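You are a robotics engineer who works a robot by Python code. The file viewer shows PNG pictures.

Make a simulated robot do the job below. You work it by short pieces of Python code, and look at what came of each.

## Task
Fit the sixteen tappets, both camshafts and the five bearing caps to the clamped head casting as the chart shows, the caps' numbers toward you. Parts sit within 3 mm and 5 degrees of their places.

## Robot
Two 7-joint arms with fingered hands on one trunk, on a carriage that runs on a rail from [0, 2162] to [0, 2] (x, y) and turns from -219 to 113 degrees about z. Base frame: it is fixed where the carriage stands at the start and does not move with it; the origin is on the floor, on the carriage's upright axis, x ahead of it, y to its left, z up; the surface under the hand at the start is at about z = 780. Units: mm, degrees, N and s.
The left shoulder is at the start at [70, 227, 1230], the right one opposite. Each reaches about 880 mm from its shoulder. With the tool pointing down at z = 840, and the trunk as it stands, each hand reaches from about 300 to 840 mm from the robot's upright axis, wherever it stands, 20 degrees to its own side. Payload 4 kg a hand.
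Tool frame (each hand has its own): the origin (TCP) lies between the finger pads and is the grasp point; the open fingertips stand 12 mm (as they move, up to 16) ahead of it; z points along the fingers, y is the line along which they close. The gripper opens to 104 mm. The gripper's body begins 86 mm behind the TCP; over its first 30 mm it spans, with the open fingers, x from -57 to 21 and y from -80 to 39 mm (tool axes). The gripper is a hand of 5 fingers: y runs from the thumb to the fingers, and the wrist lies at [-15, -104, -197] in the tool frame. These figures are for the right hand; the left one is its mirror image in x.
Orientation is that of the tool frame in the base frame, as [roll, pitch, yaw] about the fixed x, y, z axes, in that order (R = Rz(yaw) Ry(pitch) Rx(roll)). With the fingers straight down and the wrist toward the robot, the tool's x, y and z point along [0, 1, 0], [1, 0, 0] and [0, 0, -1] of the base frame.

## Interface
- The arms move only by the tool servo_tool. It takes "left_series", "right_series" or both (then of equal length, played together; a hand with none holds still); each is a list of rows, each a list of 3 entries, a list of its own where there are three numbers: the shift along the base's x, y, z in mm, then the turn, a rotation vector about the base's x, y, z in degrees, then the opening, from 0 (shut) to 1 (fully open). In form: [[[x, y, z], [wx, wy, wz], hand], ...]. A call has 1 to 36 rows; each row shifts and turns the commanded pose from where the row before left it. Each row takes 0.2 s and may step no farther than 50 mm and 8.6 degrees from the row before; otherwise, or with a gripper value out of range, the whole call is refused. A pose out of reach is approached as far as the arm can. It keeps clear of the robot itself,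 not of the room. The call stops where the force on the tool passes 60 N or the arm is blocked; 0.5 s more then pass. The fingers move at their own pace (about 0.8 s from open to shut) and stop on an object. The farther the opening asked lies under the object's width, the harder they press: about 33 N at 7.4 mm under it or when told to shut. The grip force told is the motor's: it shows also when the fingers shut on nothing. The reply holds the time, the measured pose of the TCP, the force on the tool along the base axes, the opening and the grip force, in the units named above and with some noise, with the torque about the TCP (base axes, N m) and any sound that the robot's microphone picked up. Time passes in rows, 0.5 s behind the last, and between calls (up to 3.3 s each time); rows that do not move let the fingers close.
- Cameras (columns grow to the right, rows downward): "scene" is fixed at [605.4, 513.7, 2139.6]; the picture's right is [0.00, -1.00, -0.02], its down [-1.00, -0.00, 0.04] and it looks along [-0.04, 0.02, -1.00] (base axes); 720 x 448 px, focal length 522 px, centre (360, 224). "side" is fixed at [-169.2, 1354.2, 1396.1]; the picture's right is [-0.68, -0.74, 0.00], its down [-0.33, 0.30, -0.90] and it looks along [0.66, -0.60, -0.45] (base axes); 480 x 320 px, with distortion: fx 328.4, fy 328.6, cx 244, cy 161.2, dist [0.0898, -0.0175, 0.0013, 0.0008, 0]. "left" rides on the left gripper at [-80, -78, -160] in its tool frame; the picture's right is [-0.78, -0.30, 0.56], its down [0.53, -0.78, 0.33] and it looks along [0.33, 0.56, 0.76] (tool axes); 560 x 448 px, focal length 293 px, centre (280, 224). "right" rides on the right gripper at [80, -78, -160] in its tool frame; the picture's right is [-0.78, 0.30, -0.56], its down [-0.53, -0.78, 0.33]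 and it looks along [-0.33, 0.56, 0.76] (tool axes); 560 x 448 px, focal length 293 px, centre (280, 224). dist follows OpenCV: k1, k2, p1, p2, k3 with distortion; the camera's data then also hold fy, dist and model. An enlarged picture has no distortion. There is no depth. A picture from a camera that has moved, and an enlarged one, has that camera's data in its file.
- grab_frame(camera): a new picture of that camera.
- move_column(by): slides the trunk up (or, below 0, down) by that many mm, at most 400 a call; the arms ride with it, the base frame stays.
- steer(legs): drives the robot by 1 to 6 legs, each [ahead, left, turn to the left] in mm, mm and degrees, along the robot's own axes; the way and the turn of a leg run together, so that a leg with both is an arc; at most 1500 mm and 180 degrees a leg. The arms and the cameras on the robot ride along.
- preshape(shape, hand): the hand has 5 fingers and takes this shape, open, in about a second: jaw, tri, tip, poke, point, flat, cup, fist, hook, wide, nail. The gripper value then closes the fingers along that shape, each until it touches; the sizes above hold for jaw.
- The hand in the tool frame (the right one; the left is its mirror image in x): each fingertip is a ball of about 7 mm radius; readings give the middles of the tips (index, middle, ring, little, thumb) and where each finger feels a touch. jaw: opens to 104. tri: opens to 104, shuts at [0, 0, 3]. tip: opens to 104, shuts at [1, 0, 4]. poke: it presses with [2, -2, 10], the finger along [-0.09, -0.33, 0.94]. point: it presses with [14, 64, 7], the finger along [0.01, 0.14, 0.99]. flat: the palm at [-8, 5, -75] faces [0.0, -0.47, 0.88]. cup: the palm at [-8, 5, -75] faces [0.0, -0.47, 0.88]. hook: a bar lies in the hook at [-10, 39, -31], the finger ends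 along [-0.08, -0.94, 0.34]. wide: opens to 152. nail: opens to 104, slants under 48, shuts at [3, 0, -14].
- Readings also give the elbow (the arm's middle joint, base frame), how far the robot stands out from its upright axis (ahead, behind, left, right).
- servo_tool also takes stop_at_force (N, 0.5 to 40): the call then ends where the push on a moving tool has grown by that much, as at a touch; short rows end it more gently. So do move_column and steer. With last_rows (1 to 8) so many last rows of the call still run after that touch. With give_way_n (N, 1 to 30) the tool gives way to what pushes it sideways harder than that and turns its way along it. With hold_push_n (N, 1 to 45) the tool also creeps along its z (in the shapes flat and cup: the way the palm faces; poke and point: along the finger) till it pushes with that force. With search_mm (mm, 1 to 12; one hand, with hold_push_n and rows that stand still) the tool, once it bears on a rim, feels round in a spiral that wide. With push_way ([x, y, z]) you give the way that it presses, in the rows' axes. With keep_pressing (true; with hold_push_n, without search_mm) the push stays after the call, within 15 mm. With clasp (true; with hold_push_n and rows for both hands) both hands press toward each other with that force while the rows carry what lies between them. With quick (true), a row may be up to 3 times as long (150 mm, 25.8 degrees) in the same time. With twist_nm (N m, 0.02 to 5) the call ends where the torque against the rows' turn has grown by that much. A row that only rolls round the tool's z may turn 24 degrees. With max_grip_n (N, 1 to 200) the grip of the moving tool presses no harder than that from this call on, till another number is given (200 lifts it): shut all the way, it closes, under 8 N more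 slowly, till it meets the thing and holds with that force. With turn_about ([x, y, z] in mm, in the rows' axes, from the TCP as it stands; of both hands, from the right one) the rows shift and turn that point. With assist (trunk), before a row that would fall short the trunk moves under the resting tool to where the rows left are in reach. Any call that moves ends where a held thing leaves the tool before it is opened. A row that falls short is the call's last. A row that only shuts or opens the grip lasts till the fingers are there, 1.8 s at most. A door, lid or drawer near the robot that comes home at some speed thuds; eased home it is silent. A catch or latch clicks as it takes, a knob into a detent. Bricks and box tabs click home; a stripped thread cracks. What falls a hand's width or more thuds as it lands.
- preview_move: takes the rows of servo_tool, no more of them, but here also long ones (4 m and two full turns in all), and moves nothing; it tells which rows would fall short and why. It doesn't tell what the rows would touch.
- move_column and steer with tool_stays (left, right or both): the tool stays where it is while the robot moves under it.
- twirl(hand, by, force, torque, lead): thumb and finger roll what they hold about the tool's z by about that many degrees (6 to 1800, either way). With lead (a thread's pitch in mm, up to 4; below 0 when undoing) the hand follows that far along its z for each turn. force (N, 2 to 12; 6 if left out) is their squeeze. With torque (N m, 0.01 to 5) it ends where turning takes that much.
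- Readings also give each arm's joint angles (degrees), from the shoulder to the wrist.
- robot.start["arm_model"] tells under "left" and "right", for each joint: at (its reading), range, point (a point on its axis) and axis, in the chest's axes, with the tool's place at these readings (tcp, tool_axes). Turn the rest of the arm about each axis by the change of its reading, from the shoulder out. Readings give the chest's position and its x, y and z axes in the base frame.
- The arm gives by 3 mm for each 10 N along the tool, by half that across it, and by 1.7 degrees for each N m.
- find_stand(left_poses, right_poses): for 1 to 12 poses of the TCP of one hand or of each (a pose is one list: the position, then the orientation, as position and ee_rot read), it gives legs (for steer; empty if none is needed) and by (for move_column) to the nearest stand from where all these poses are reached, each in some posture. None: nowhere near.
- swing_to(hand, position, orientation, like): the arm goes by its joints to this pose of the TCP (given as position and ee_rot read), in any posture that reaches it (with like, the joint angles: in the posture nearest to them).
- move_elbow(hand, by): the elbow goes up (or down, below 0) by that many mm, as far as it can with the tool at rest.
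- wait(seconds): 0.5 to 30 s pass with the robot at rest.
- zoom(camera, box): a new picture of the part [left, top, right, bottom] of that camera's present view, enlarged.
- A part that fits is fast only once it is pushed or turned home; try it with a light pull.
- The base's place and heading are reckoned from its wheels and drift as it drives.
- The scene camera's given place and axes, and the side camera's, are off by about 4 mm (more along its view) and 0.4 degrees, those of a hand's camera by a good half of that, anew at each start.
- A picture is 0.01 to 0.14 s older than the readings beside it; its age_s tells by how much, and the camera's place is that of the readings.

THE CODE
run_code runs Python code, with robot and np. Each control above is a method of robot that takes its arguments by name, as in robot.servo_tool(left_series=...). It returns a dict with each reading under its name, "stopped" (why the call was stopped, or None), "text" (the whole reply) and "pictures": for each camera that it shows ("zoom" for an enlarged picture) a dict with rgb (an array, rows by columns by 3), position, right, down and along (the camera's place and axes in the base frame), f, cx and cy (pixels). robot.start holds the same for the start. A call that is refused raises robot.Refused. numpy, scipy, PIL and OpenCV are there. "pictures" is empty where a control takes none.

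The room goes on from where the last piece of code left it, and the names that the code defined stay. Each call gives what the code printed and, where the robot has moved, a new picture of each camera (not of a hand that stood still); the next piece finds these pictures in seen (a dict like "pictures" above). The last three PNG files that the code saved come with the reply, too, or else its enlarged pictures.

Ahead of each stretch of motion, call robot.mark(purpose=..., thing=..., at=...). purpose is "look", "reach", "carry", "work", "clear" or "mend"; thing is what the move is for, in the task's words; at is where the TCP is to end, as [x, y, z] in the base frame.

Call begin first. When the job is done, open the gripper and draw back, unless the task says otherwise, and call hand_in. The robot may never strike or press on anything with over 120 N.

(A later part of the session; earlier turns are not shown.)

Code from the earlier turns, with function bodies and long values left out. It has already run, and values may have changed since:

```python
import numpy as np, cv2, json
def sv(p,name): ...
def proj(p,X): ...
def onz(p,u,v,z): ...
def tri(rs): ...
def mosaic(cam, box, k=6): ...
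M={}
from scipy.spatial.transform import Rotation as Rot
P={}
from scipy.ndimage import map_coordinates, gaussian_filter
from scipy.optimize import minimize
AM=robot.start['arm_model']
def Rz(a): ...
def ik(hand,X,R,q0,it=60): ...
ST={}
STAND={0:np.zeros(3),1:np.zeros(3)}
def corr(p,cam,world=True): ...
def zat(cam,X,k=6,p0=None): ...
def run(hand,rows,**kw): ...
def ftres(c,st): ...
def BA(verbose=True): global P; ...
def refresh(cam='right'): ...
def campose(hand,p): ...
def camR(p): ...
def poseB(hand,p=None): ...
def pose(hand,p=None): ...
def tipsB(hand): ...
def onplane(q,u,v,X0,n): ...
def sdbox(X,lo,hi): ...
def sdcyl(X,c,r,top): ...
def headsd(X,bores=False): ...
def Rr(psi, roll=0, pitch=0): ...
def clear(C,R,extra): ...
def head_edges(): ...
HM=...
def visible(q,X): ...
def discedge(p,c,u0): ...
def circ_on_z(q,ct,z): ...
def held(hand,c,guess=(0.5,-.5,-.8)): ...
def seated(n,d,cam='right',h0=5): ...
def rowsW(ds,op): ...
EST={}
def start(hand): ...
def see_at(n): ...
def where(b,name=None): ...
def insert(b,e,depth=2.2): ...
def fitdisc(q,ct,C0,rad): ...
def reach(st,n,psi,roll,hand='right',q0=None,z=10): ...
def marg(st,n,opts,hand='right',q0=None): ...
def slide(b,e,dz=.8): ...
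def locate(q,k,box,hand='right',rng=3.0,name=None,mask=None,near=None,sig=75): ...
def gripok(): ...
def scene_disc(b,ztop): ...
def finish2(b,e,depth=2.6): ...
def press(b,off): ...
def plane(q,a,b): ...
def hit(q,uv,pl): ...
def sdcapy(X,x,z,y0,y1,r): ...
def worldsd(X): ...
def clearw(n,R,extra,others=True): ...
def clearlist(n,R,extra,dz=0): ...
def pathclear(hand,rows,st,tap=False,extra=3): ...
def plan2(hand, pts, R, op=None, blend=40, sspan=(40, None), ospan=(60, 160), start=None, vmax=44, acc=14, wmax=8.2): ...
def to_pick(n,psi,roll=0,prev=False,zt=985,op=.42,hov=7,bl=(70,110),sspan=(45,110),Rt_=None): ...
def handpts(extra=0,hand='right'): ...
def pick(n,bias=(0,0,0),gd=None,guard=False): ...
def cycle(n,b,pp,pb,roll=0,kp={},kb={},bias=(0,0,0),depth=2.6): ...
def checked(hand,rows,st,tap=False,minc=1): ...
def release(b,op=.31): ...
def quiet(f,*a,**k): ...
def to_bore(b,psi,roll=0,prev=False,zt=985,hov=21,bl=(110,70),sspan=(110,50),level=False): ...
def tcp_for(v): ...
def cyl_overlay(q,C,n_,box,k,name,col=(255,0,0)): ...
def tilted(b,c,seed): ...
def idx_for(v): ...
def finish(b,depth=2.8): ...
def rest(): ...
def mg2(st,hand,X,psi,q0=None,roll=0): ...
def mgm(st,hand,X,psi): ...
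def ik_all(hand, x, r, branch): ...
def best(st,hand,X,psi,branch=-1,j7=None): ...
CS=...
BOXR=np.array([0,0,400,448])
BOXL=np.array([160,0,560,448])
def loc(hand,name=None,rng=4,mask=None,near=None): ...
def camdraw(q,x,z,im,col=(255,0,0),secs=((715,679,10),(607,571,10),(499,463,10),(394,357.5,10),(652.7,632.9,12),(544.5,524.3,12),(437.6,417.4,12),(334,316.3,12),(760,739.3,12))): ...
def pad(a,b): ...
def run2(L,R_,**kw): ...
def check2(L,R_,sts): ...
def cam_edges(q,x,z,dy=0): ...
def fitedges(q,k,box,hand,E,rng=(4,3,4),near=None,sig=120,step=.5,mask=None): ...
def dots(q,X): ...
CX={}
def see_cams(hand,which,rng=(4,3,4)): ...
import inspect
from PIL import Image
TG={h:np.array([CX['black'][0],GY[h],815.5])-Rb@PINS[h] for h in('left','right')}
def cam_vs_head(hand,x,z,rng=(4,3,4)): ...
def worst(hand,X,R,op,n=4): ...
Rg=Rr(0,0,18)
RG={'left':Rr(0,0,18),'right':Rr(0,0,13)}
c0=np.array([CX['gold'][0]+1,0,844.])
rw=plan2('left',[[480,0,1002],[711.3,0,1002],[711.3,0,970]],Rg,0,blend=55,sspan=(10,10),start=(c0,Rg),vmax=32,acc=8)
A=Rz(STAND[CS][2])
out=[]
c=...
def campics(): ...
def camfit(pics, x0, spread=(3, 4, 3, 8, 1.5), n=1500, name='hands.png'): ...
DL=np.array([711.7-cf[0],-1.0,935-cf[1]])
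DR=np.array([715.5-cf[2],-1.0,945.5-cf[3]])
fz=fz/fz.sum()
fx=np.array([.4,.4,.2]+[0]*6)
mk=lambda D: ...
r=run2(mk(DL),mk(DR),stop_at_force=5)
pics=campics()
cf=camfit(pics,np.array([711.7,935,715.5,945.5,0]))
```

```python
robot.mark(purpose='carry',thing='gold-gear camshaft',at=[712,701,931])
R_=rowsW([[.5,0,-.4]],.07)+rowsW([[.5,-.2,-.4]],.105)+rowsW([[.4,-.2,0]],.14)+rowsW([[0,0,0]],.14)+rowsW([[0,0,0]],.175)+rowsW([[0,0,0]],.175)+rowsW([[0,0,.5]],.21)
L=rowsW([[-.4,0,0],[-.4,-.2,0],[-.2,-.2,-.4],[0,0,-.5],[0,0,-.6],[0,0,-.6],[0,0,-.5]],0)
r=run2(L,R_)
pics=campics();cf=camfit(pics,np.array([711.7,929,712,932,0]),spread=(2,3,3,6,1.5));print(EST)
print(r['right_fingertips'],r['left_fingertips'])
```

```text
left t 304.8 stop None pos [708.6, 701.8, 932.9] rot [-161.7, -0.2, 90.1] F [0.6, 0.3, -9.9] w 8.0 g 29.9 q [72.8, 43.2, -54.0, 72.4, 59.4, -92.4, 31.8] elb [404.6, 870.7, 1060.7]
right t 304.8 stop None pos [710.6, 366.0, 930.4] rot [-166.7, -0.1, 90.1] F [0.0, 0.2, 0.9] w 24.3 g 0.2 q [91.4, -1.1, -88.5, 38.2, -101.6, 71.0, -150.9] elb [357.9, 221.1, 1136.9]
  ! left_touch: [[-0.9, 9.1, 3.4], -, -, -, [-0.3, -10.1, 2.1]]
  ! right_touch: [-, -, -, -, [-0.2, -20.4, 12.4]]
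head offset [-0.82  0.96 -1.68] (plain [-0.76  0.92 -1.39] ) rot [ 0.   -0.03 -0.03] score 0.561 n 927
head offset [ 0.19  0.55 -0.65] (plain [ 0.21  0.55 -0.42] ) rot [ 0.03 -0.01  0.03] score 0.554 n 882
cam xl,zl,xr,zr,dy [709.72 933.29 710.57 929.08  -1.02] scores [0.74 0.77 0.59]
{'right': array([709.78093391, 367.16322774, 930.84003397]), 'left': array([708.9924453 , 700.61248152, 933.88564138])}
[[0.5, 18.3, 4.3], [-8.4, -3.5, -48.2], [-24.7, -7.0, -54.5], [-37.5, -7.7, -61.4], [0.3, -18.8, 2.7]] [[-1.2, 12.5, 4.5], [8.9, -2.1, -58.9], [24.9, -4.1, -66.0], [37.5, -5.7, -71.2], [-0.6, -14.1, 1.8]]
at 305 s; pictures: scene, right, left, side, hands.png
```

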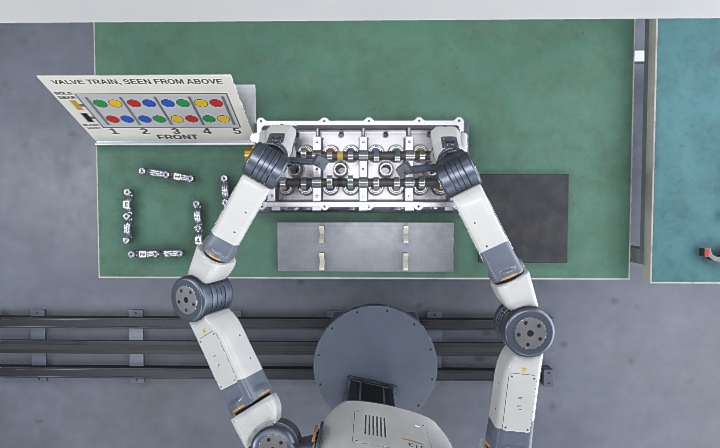

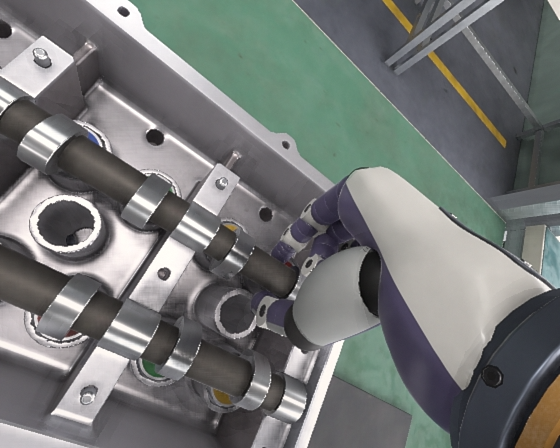

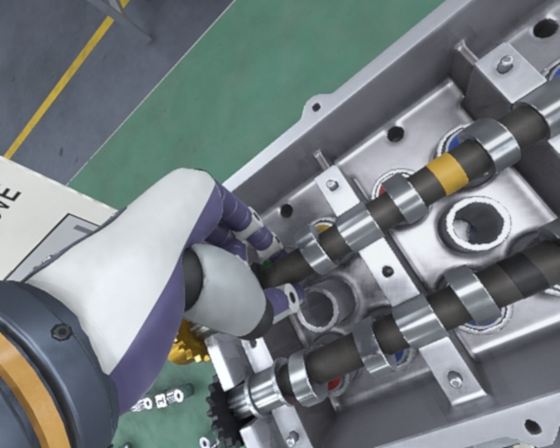

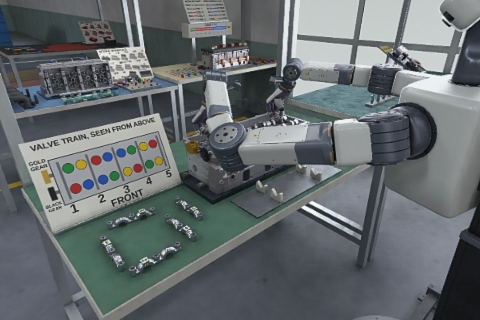

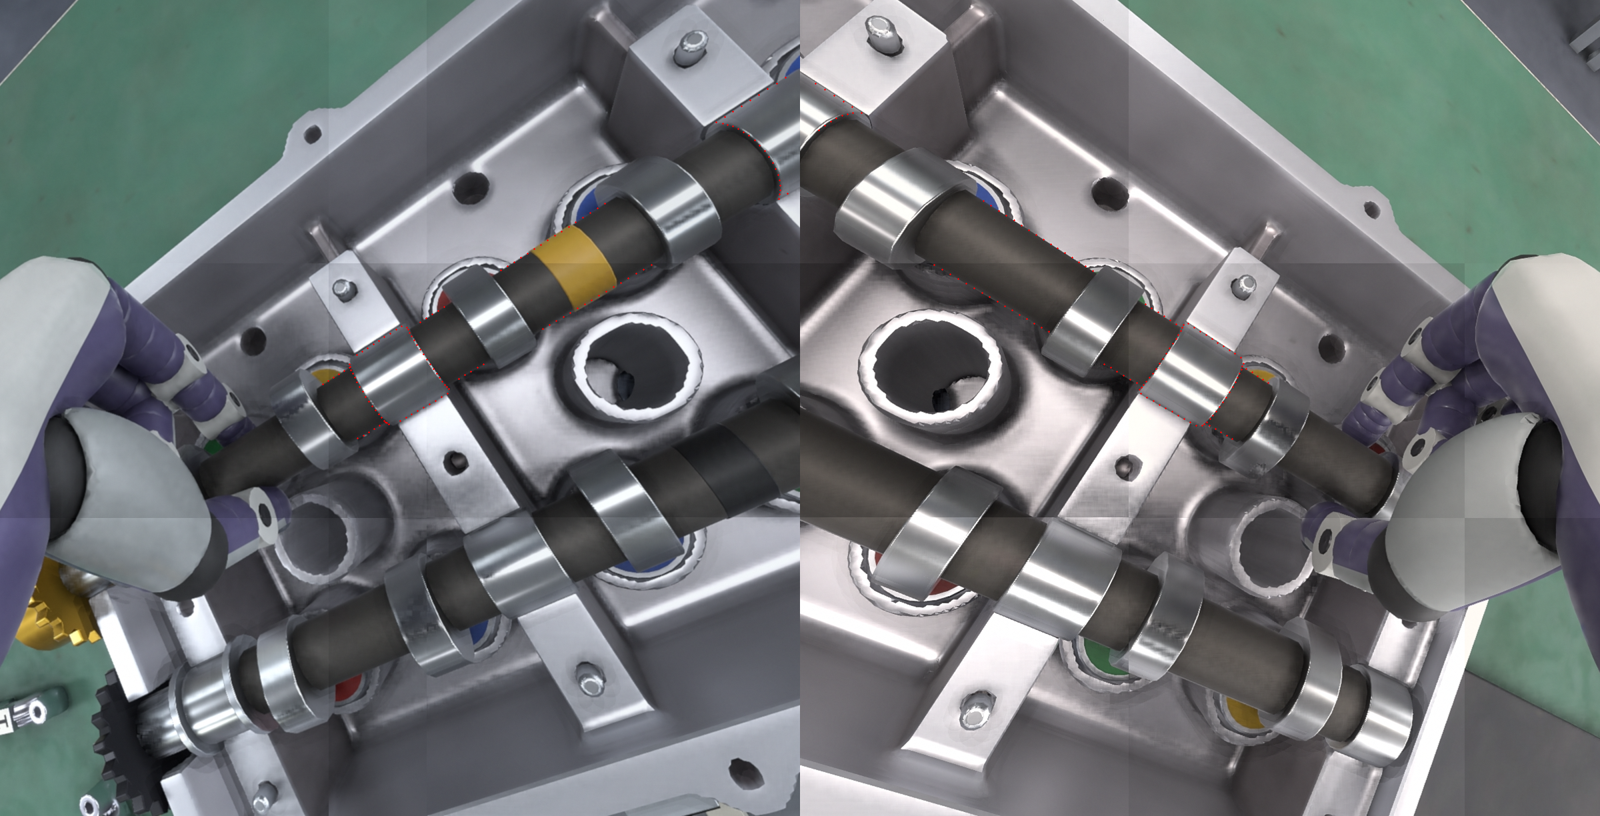

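```python
robot.mark(purpose='carry',thing='gold-gear camshaft',at=[711,701,929])
L=rowsW([[.9,.3,-.4],[.8,.2,-.8],[0,0,-1],[0,0,-1],[0,0,-.8],[0,0,-.6]],0)
R_=rowsW([[.3,0,2],[0,0,4],[0,0,5],[0,0,5],[0,0,5],[0,0,4]],.21)
r=run2(L,R_,stop_at_force=5)
pics=campics();cf=camfit(pics,np.array([711.5,929,711,928.5,-.5]),spread=(2,3,2,3,1.5));print(EST)
```

```text
left t 306.5 stop None pos [711.4, 701.7, 929.0] rot [-161.7, -0.2, 90.0] F [0.3, 1.2, -10.0] w 8.0 g 30.1 q [72.5, 42.9, -54.1, 71.8, 59.2, -91.9, 31.6] elb [404.7, 867.7, 1058.0]
right t 306.5 stop None pos [709.2, 367.0, 955.1] rot [-166.7, -0.1, 90.1] F [-0.4, 0.0, -0.4] w 21.3 g 0.0 q [93.5, -1.7, -87.7, 37.0, -100.6, 73.0, -151.9] elb [357.9, 224.7, 1147.2]
  ! left_touch: [[-1.0, 8.8, 2.7], -, -, -, [0.3, -10.2, 1.7]]
head offset [-0.9   0.21  0.82] (plain [-0.93  0.24  0.8 ] ) rot [ 0.02 -0.01 -0.04] score 0.561 n 927
head offset [ 0.09  0.98 -2.29] (plain [ 0.09  0.94 -2.36] ) rot [-0.01 -0.01  0.  ] score 0.577 n 967
cam xl,zl,xr,zr,dy [711.66 928.34 710.71 929.34  -0.93] scores [0.78 0.78 0.62]
{'right': array([710.38560024, 367.67081781, 955.77955328]), 'left': array([711.13937898, 700.56782817, 929.22990408])}
at 307 s; pictures: scene, right, left, side, hands.png
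```

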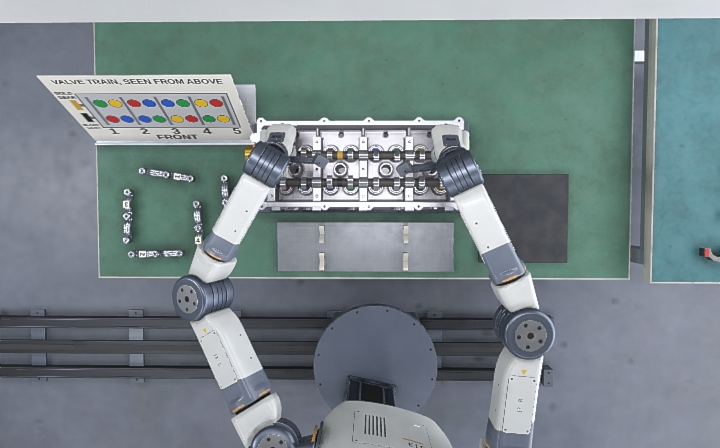

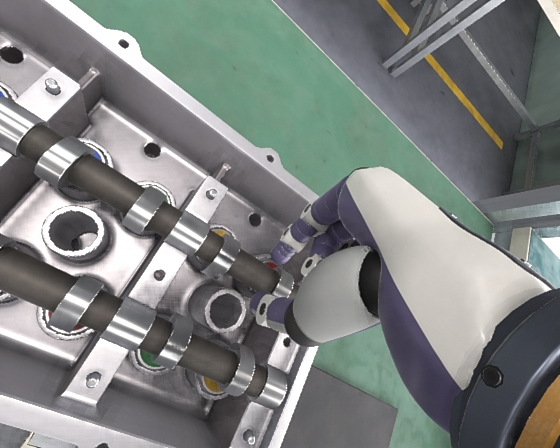

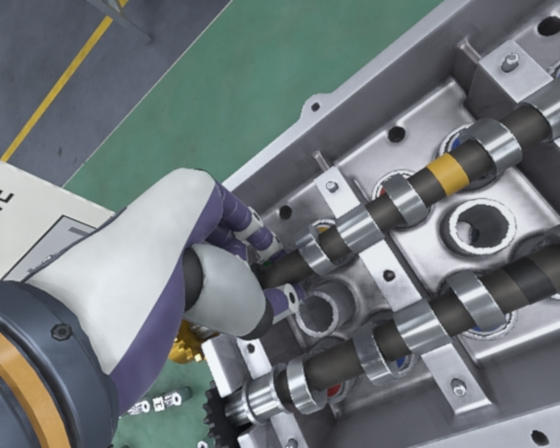

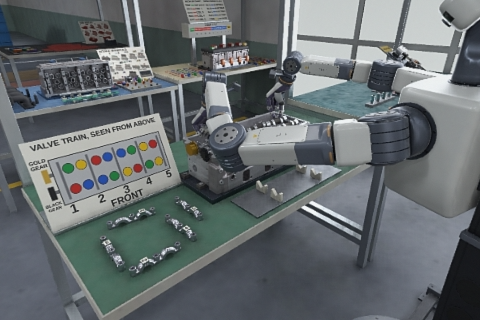

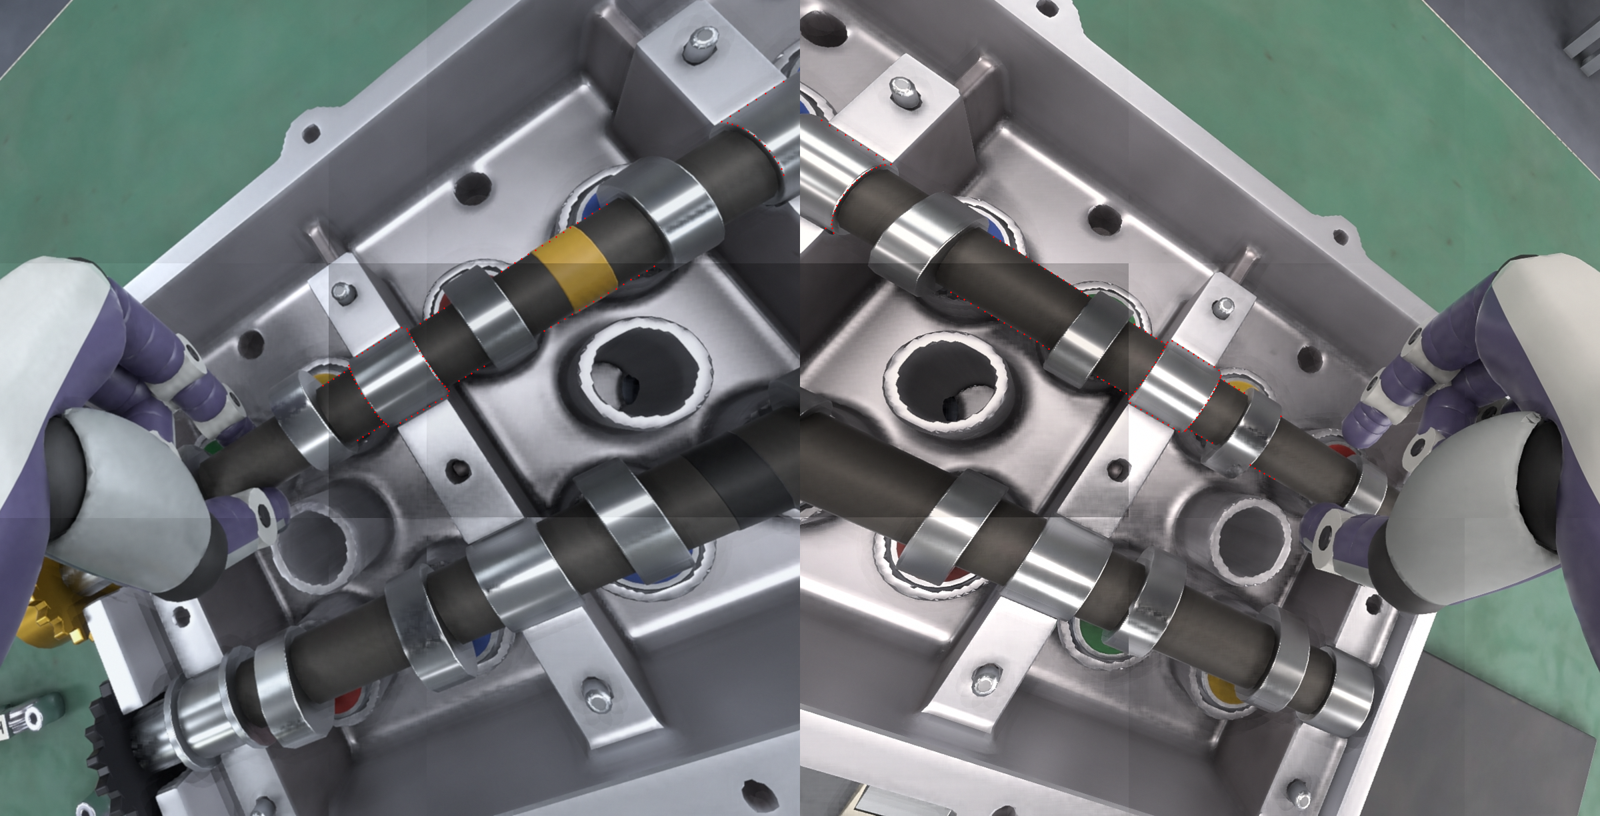

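```python
robot.mark(purpose='clear',thing='gold-gear camshaft',at=[711,701,959])
rw=rowsW([[0,0,0]],.13)+rowsW([[0,0,.5]],.195)+rowsW([[0,0,1.5],[0,0,4]],.21)+rowsW([[0,0,8],[0,0,10],[0,0,6]],.21)
r=run('left',rw)
pics=campics();cb=camfit(pics,np.array([648.4,927.5,648,927.5,-.7]),spread=(2,3,2,3,1.5),name='b.png');cf=camfit(pics,np.array([711.5,928,711,928,-.8]),spread=(2,3,2,3,1.5));print(EST)
```

```text
left t 309.7 stop None pos [710.5, 702.7, 958.4] rot [-161.8, -0.2, 90.0] F [0.3, -1.1, 0.1] w 22.9 g 0.0 q [75.9, 42.8, -54.8, 71.2, 60.6, -94.2, 31.3] elb [410.6, 868.7, 1075.3]
head offset [-0.49 -0.77 -0.06] (plain [-0.54 -0.72 -0.06] ) rot [ 0.02 -0.03 -0.07] score 0.597 n 999
head offset [-0.1   0.6  -0.49] (plain [-0.07  0.52 -0.75] ) rot [ 0.   -0.04  0.  ] score 0.585 n 975
cam xl,zl,xr,zr,dy [ 6.4866e+02  9.2951e+02  6.4750e+02  9.2801e+02 -6.7000e-01] scores [0.75 0.76 0.73]
cam xl,zl,xr,zr,dy [711.42 926.84 710.56 929.26  -0.94] scores [0.75 0.76 0.63]
{'right': array([709.51551033, 366.7614679 , 956.44282144]), 'left': array([710.04717722, 700.11357196, 957.94099626])}
at 310 s; pictures: scene, left, side, b.png, hands.png
```

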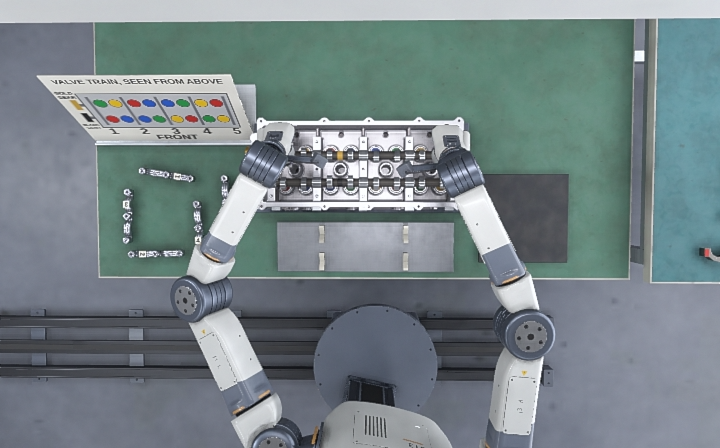

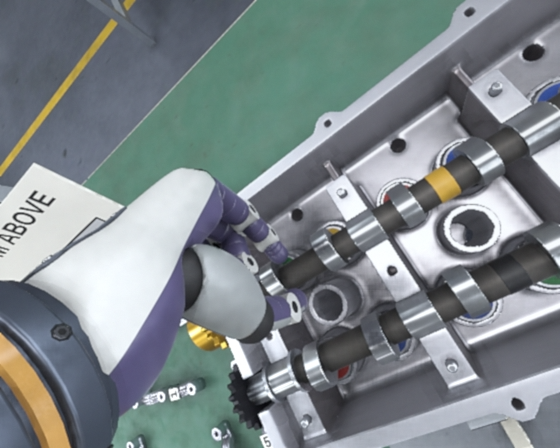

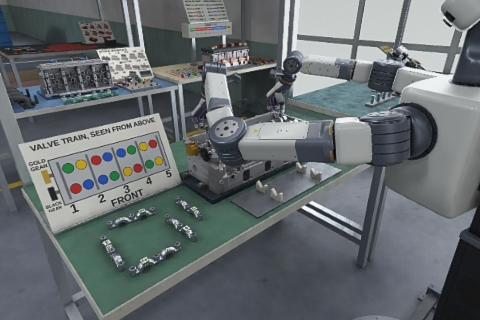

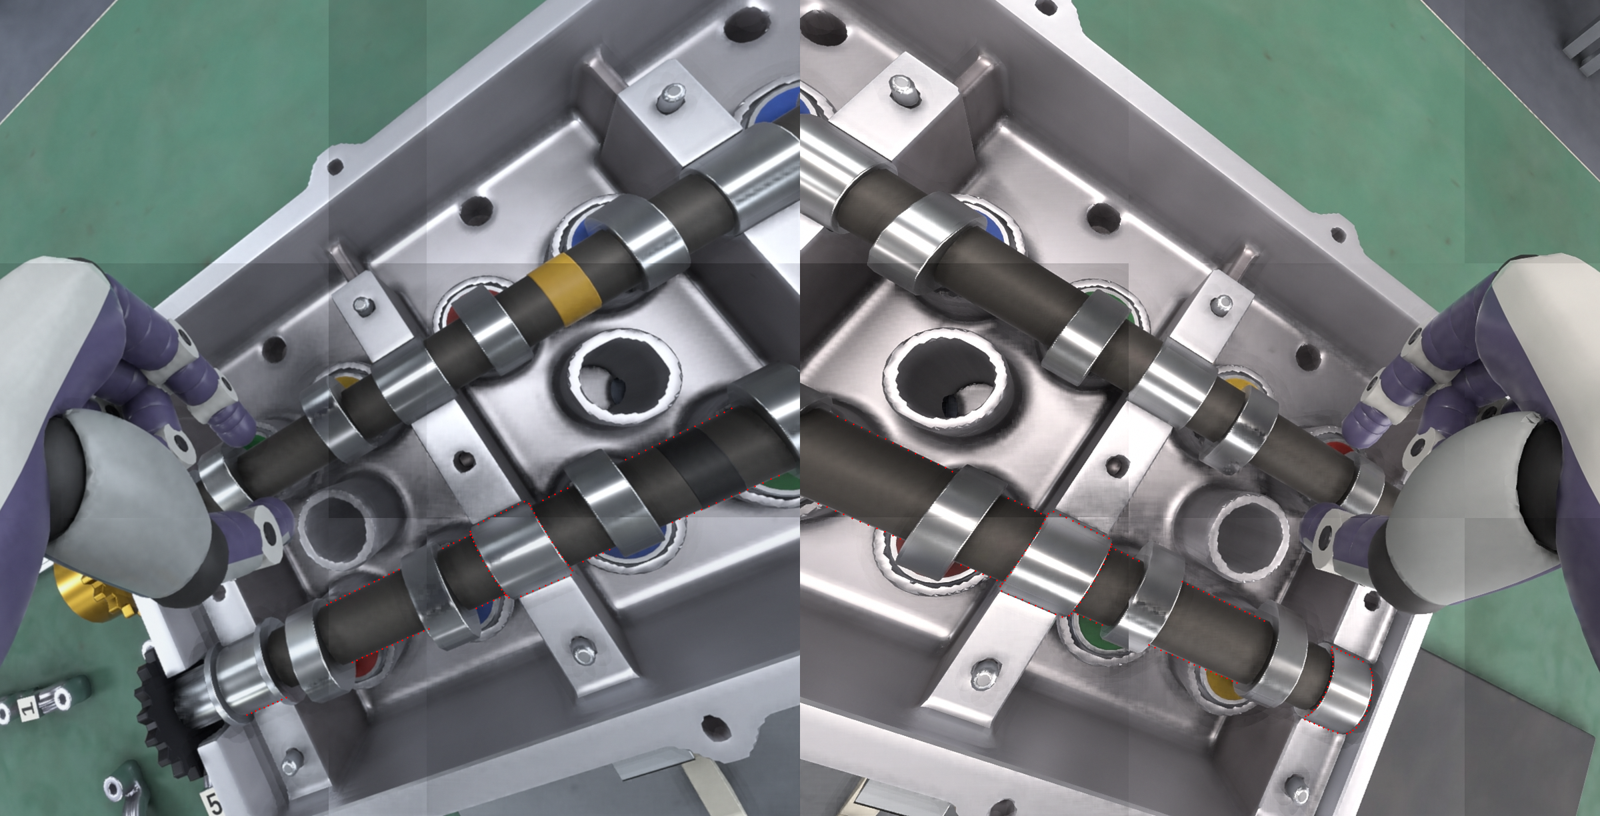

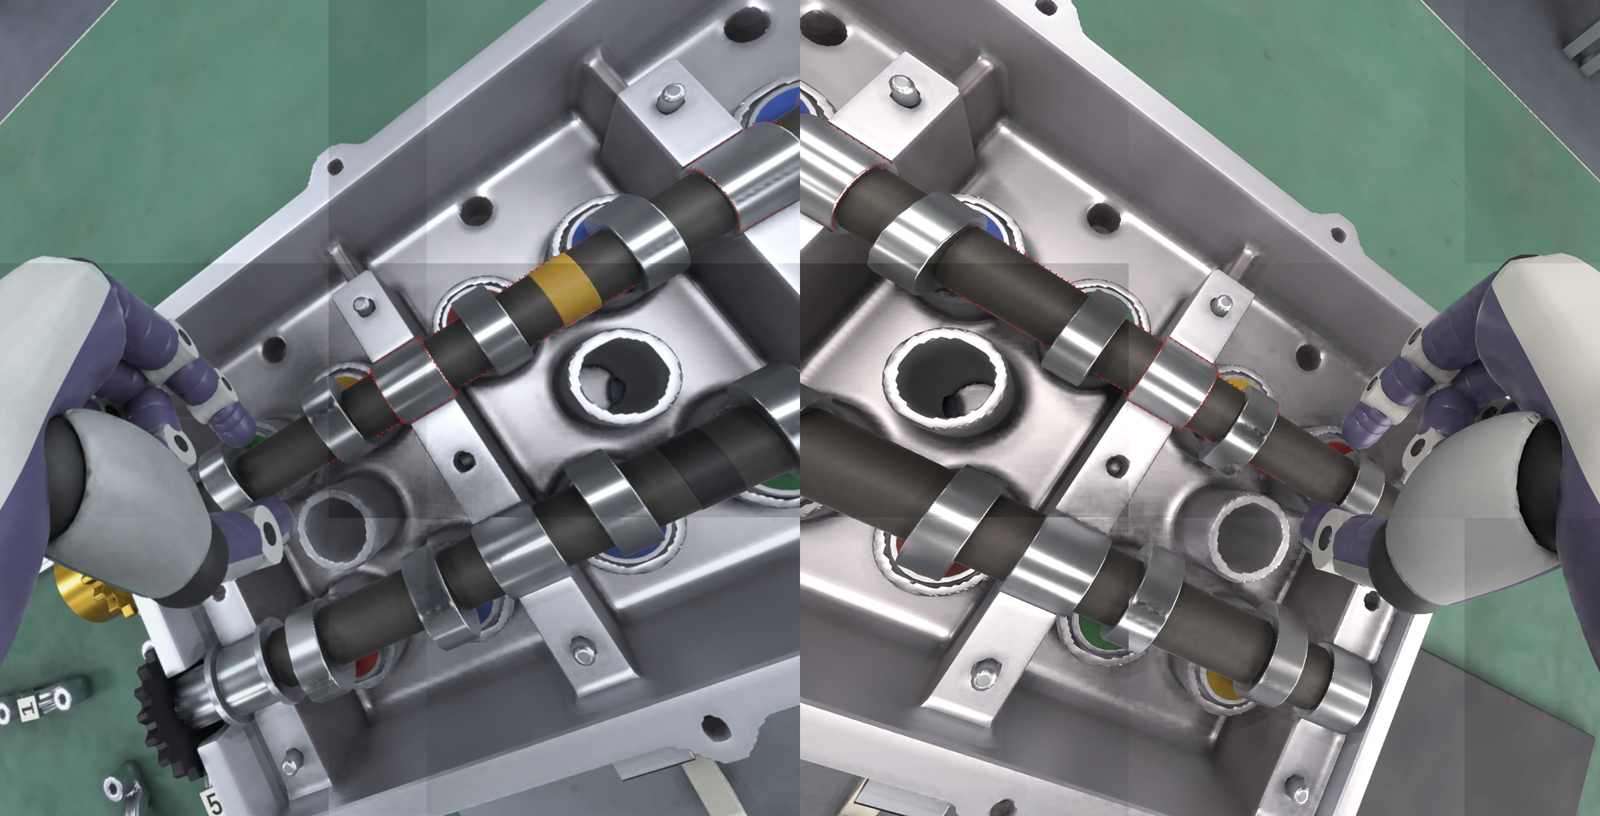

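```python
print({k:P[k].round(1) for k in P if k[0]=='c'})
ims=[]
for i in(1,2,3,4,5):
    ims.append(zat('side',P['c%dm'%i]-[0,0,8],6)['rgb'])
ims.append(np.zeros_like(ims[0]))
Image.fromarray(np.vstack([np.hstack(ims[:3]),np.hstack(ims[3:])])).save('caps_side.png')
sv(mosaic('scene',np.array([110,155,245,270]),6),'caps_top.png')
print(type(M['l_caps']));m=M['l_caps'];sv(m if isinstance(m,dict) else m[0],'l_caps.png')
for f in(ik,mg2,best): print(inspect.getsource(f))
```

```text
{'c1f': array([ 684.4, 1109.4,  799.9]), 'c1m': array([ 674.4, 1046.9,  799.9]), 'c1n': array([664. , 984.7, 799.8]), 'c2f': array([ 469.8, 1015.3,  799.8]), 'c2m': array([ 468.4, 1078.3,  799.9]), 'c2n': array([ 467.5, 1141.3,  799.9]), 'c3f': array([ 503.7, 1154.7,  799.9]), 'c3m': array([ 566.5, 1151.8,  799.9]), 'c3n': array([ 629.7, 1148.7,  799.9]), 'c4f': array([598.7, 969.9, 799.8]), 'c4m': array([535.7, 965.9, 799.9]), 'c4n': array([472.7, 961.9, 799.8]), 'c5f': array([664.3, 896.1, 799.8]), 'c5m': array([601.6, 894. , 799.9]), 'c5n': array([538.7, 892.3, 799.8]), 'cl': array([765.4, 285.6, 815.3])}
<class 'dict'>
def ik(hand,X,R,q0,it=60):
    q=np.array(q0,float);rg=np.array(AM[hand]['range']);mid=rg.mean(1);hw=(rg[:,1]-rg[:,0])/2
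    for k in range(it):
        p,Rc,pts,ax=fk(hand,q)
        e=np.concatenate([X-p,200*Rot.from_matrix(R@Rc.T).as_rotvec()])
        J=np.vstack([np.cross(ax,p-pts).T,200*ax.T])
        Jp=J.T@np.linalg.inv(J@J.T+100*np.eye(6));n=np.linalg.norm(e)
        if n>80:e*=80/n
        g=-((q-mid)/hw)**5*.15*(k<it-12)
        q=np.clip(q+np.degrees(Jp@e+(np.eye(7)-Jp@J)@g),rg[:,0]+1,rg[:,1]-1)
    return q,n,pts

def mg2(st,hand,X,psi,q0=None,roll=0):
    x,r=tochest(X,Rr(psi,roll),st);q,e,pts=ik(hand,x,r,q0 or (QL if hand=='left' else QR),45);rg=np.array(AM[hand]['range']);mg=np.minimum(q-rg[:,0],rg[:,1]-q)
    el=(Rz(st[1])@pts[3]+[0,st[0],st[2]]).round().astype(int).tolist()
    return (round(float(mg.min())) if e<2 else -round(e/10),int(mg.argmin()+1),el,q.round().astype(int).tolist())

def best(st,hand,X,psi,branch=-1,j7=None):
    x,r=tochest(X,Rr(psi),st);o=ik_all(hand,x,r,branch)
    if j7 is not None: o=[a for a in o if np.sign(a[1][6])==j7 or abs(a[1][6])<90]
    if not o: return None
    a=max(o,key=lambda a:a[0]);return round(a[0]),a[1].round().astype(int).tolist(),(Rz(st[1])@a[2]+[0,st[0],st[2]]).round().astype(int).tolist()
at 310 s; pictures: caps_side.png, caps_top.png, l_caps.png
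```

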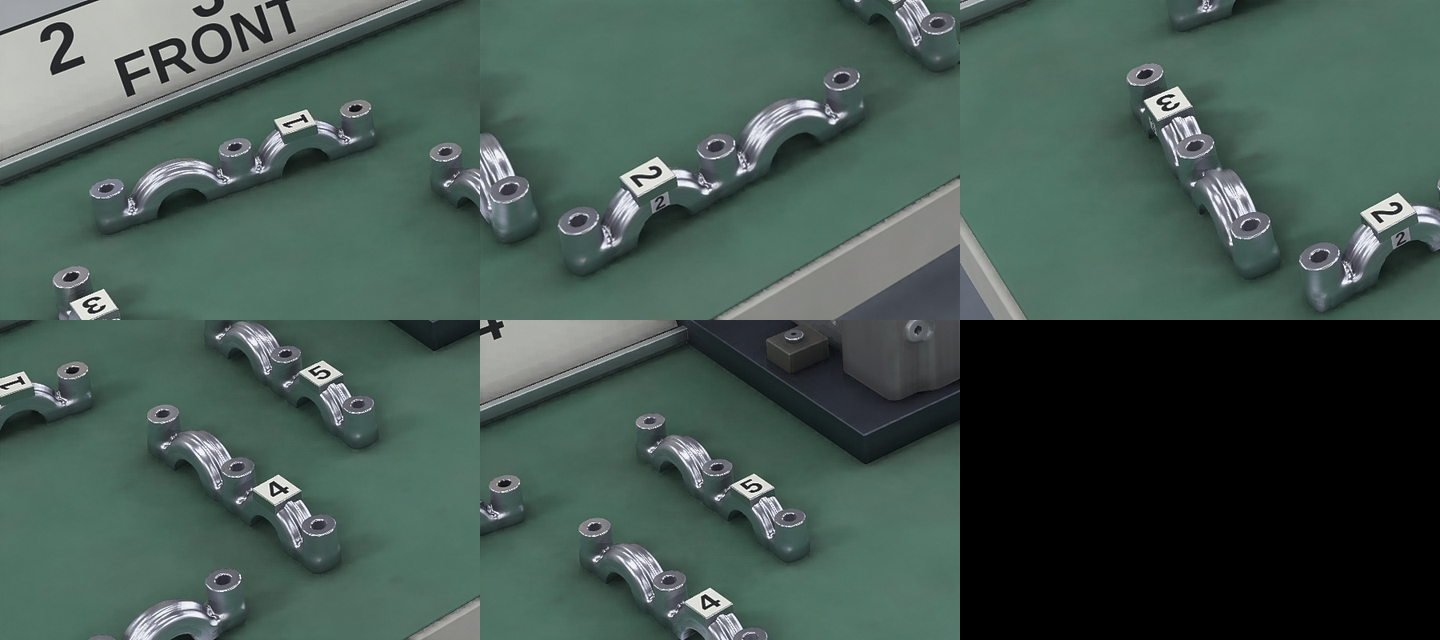

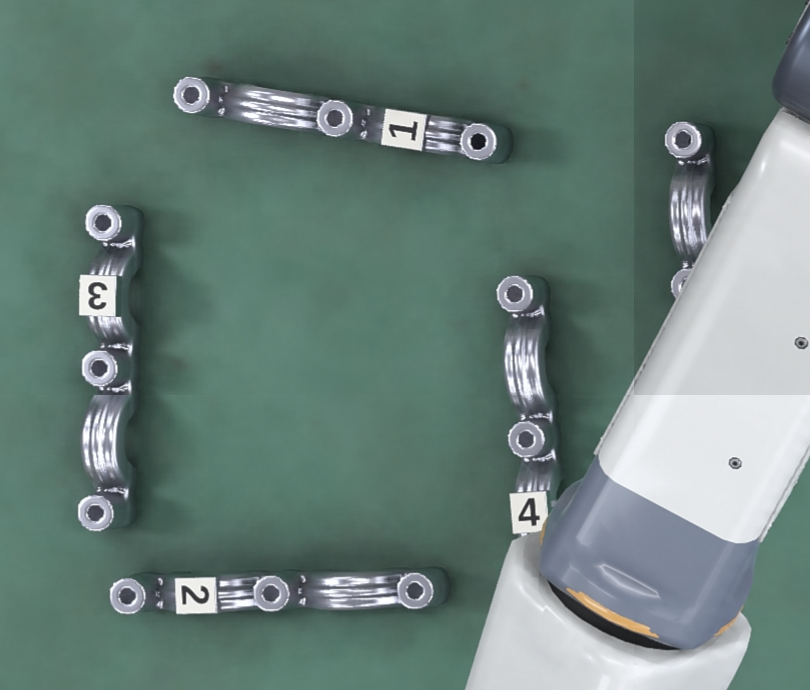

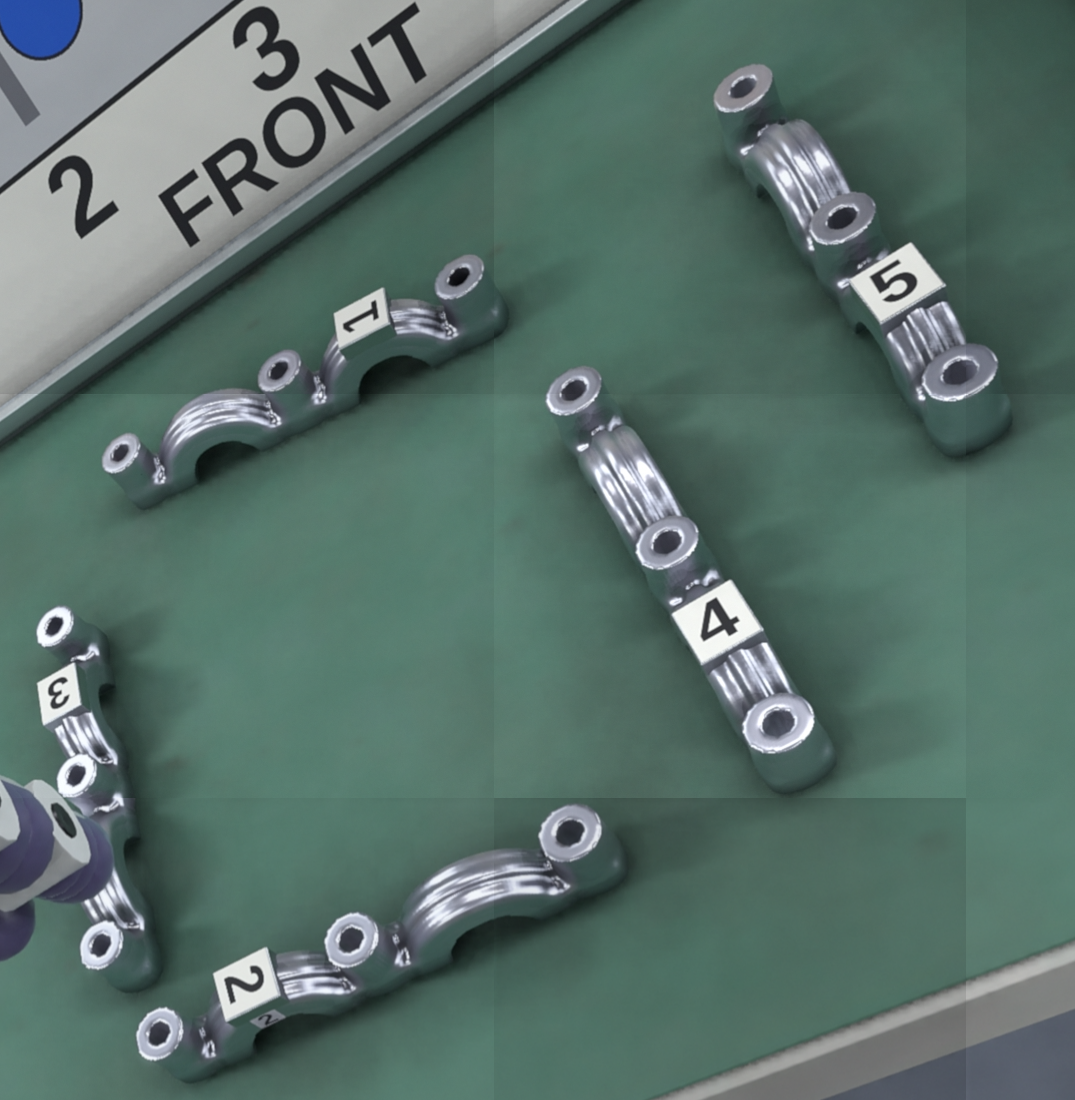

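```python
print(np.array(AM['left']['range']).tolist(),ST['chest position'],ST['left_joint angles'])
def longrows(X0,R0_,seq,op=.4):
    A=Rz(-STAND[CS][2]);rows=[];X,R=np.array(X0,float),R0_;ps=None
    for X1,psi,dpsi in seq:
        X1=np.array(X1,float);R1=Rr(psi) if np.isscalar(psi) else psi
        w=Rot.from_matrix(R1@R.T).as_rotvec(degrees=True) if dpsi is None else np.array([0,0,dpsi],float)
        rows.append([(A@(X1-X)).tolist(),(A@w).tolist(),op]);X,R=X1,R1
    return rows
def pv(seq,hand='left'):
    t=robot.preview_move(**{hand+'_series':longrows(*start(hand),seq)})['text'];return t.split('\nleft fingertips')[0].split('\nright fingertips')[0]
up=[([705,701,1005],Rr(0,0,10),None),([620,900,1000],-45,None)]
def cyc(i,p0,p1,d0=None):
    c=P['c%dm'%i];t=P['t%d'%i]
    return [([c[0],c[1],900],p0,d0),([c[0],c[1],796],p0,0),([c[0],c[1],900],p0,0),([620,860,1010],p0+(p1-p0)*.5,(p1-p0)*.5),([t[0],t[1],1010],p1,(p1-p0)*.5),([t[0],t[1],944],p1,0)]
for i,p0,p1,d0 in[(4,-86.3,-90,None),(5,-88.3,-90,None),(1,-9.4,-90,None),(3,87.3,-90,None),(3,-92.7,90,None),(2,1,90,None),(2,-179,-90,-134),(3,-272.7,-90,-227.7)]:
    print(i,p0,p1,pv(up+cyc(i,p0,p1,d0))[:420]);print()
```

```text
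[[-66.0, 170.0], [-23.0, 147.0], [-147.0, 147.0], [2.0, 144.0], [-164.0, 164.0], [-115.0, 115.0], [-172.0, 172.0]] [-0.9, 499.5, 1125.9] [75.9, 42.8, -54.8, 71.2, 60.6, -94.2, 31.3]
4 -86.3 -90 every row is in reach

5 -88.3 -90 left hand would fall short: row 7, 8 (row 7: the arm would meet the other arm; short by 66.0 mm and 0.0 degrees; no clear posture reaches the last pose from here; it does with the tool turned by [-11.0, -11.0, 0.0] degrees about the base axes; with assist the robot looks for a place from which the rows are in reach)

1 -9.4 -90 every row is in reach

3 87.3 -90 every row is in reach

3 -92.7 90 left hand would fall short: row 3, 4, 5, 6 (row 3: the arm is stretched; short by 87.0 mm and 15.0 degrees; another posture of the arm reaches the last pose; with assist the robot looks for a place from which the rows are in reach)

2 1 90 every row is in reach

2 -179 -90 left hand would fall short: row 3, 4, 5, 6 (row 3: joint 6, 7 at its end (1 is at the shoulder); short by 31.0 mm and 16.0 degrees; another posture of the arm reaches the last pose; with assist the robot looks for a place from which the rows are in reach)

3 -272.7 -90 left hand would fall short: row 3, 4, 5, 6, 7 (row 3: joint 3, 6 at its end (1 is at the shoulder); short by 191.0 mm and 157.0 degrees; another posture of the arm reaches the last pose; with assist the robot looks for a place from which the rows are in reach)
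at 310 s; pictures: scene, side
```

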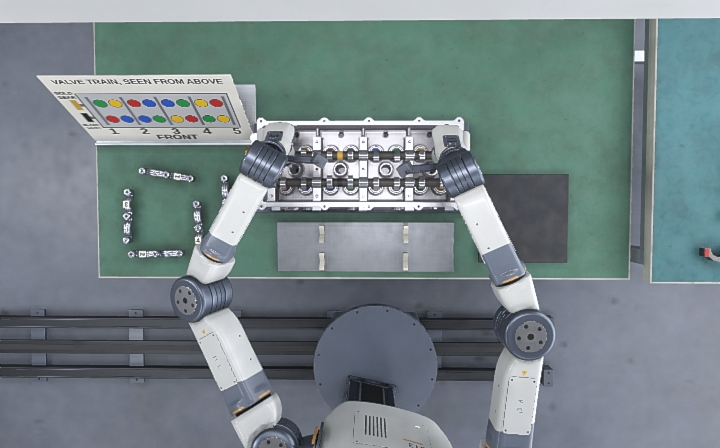

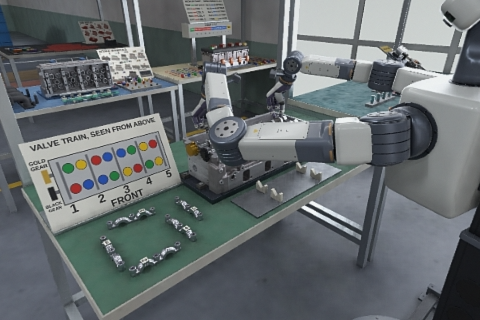

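```python
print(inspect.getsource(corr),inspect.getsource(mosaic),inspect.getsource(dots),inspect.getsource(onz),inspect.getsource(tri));print(HM,BOXL,BOXR)
m=M['l_caps'];print({k:v for k,v in m.items() if k!='rgb'})
q=corr(m,'left') if 'corr' not in m else m
qs=corr(mosaic('scene',np.array([110,155,245,270]),6),'scene')
print('chart foot',onz(corr(robot.grab_frame(camera='scene')['pictures']['scene'],'scene'),(180,144.5),780))
def circ(c,r,n=24): return np.array([np.r_[c[0]+r*np.cos(a),c[1]+r*np.sin(a),c[2],-np.sin(a),np.cos(a),0] for a in np.arange(n)*2*np.pi/n])
def capE(rb=7.3,rh=3.2,px=8.3,py=8.,pz=22.,pc=-31.5):
    E=[circ([x,0,20.5],r,n) for x in(-63,0,63) for r,n in((rb,28),(rh,16))]
    for s in(-1,1):
        E.append(np.array([[pc+t,s*py,pz,1,0,0] for t in np.linspace(-px+1,px-1,8)]));E.append(np.array([[pc+s*px,t,pz,0,1,0] for t in np.linspace(-py+1,py-1,8)]))
    return np.vstack(E)
def cappose(i):
    d=P['c%df'%i]-P['c%dn'%i];c=(P['c%df'%i]+P['c%dn'%i]+P['c%dm'%i])/3;return np.array([c[0],c[1],779.35,np.degrees(np.arctan2(d[1],d[0])),0,0])
def capput(E,p):
    R=Rot.from_euler('xyz',[p[5],p[4],p[3]],degrees=True).as_matrix();c=np.array([0,0,16.]);return np.hstack([(E[:,:3]-c)@R.T+c+p[:3],E[:,3:]@R.T])
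CP={i:cappose(i) for i in range(1,6)};print(CP)
Image.fromarray(dots(q,np.vstack([capput(capE(),CP[i])[:,:3] for i in CP]))).save('a.png')
Image.fromarray(dots(qs,np.vstack([capput(capE(),CP[i])[:,:3] for i in CP]))).save('b.png')
```

```text
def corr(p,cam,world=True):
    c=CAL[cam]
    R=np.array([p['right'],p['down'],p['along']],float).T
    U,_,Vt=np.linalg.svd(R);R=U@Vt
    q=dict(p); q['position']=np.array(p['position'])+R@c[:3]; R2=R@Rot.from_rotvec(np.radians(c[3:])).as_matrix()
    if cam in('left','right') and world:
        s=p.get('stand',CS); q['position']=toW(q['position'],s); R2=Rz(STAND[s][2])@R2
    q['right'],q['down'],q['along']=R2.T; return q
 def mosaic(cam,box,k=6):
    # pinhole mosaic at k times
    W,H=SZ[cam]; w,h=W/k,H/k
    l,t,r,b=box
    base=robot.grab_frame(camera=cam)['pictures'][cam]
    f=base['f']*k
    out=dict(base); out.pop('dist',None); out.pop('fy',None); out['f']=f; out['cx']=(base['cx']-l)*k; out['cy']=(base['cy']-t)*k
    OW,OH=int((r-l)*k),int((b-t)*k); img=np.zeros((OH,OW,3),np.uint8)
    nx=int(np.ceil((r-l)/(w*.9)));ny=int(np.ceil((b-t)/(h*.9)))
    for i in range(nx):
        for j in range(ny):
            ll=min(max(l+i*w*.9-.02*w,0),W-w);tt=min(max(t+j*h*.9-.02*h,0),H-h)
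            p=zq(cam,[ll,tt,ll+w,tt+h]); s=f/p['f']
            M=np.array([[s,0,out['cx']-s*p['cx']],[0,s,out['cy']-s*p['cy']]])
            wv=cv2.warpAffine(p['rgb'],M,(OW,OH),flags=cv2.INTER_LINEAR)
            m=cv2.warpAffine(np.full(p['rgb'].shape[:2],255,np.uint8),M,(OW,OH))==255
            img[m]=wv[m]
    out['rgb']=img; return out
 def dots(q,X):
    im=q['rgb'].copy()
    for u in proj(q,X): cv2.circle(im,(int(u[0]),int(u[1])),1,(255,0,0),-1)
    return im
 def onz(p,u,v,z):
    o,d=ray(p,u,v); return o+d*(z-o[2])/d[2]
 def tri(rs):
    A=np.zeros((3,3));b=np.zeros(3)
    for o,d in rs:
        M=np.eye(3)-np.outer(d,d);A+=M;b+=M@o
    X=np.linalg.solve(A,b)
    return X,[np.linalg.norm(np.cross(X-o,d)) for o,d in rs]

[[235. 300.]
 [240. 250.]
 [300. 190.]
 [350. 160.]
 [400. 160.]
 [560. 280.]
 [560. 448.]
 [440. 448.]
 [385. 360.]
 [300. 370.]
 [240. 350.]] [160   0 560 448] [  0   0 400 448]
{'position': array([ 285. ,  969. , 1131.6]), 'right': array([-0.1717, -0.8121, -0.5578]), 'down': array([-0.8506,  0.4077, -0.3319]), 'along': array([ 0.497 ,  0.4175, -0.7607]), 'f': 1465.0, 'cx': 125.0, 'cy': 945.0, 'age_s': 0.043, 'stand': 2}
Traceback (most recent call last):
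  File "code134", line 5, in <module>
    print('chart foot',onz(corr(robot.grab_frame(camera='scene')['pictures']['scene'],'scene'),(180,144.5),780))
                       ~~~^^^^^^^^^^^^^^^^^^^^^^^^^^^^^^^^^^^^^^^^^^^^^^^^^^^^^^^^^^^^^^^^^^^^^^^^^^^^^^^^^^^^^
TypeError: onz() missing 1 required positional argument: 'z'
at 310 s; pictures: 2362_zoom.png, 2363_zoom.png, 2364_zoom.png
```

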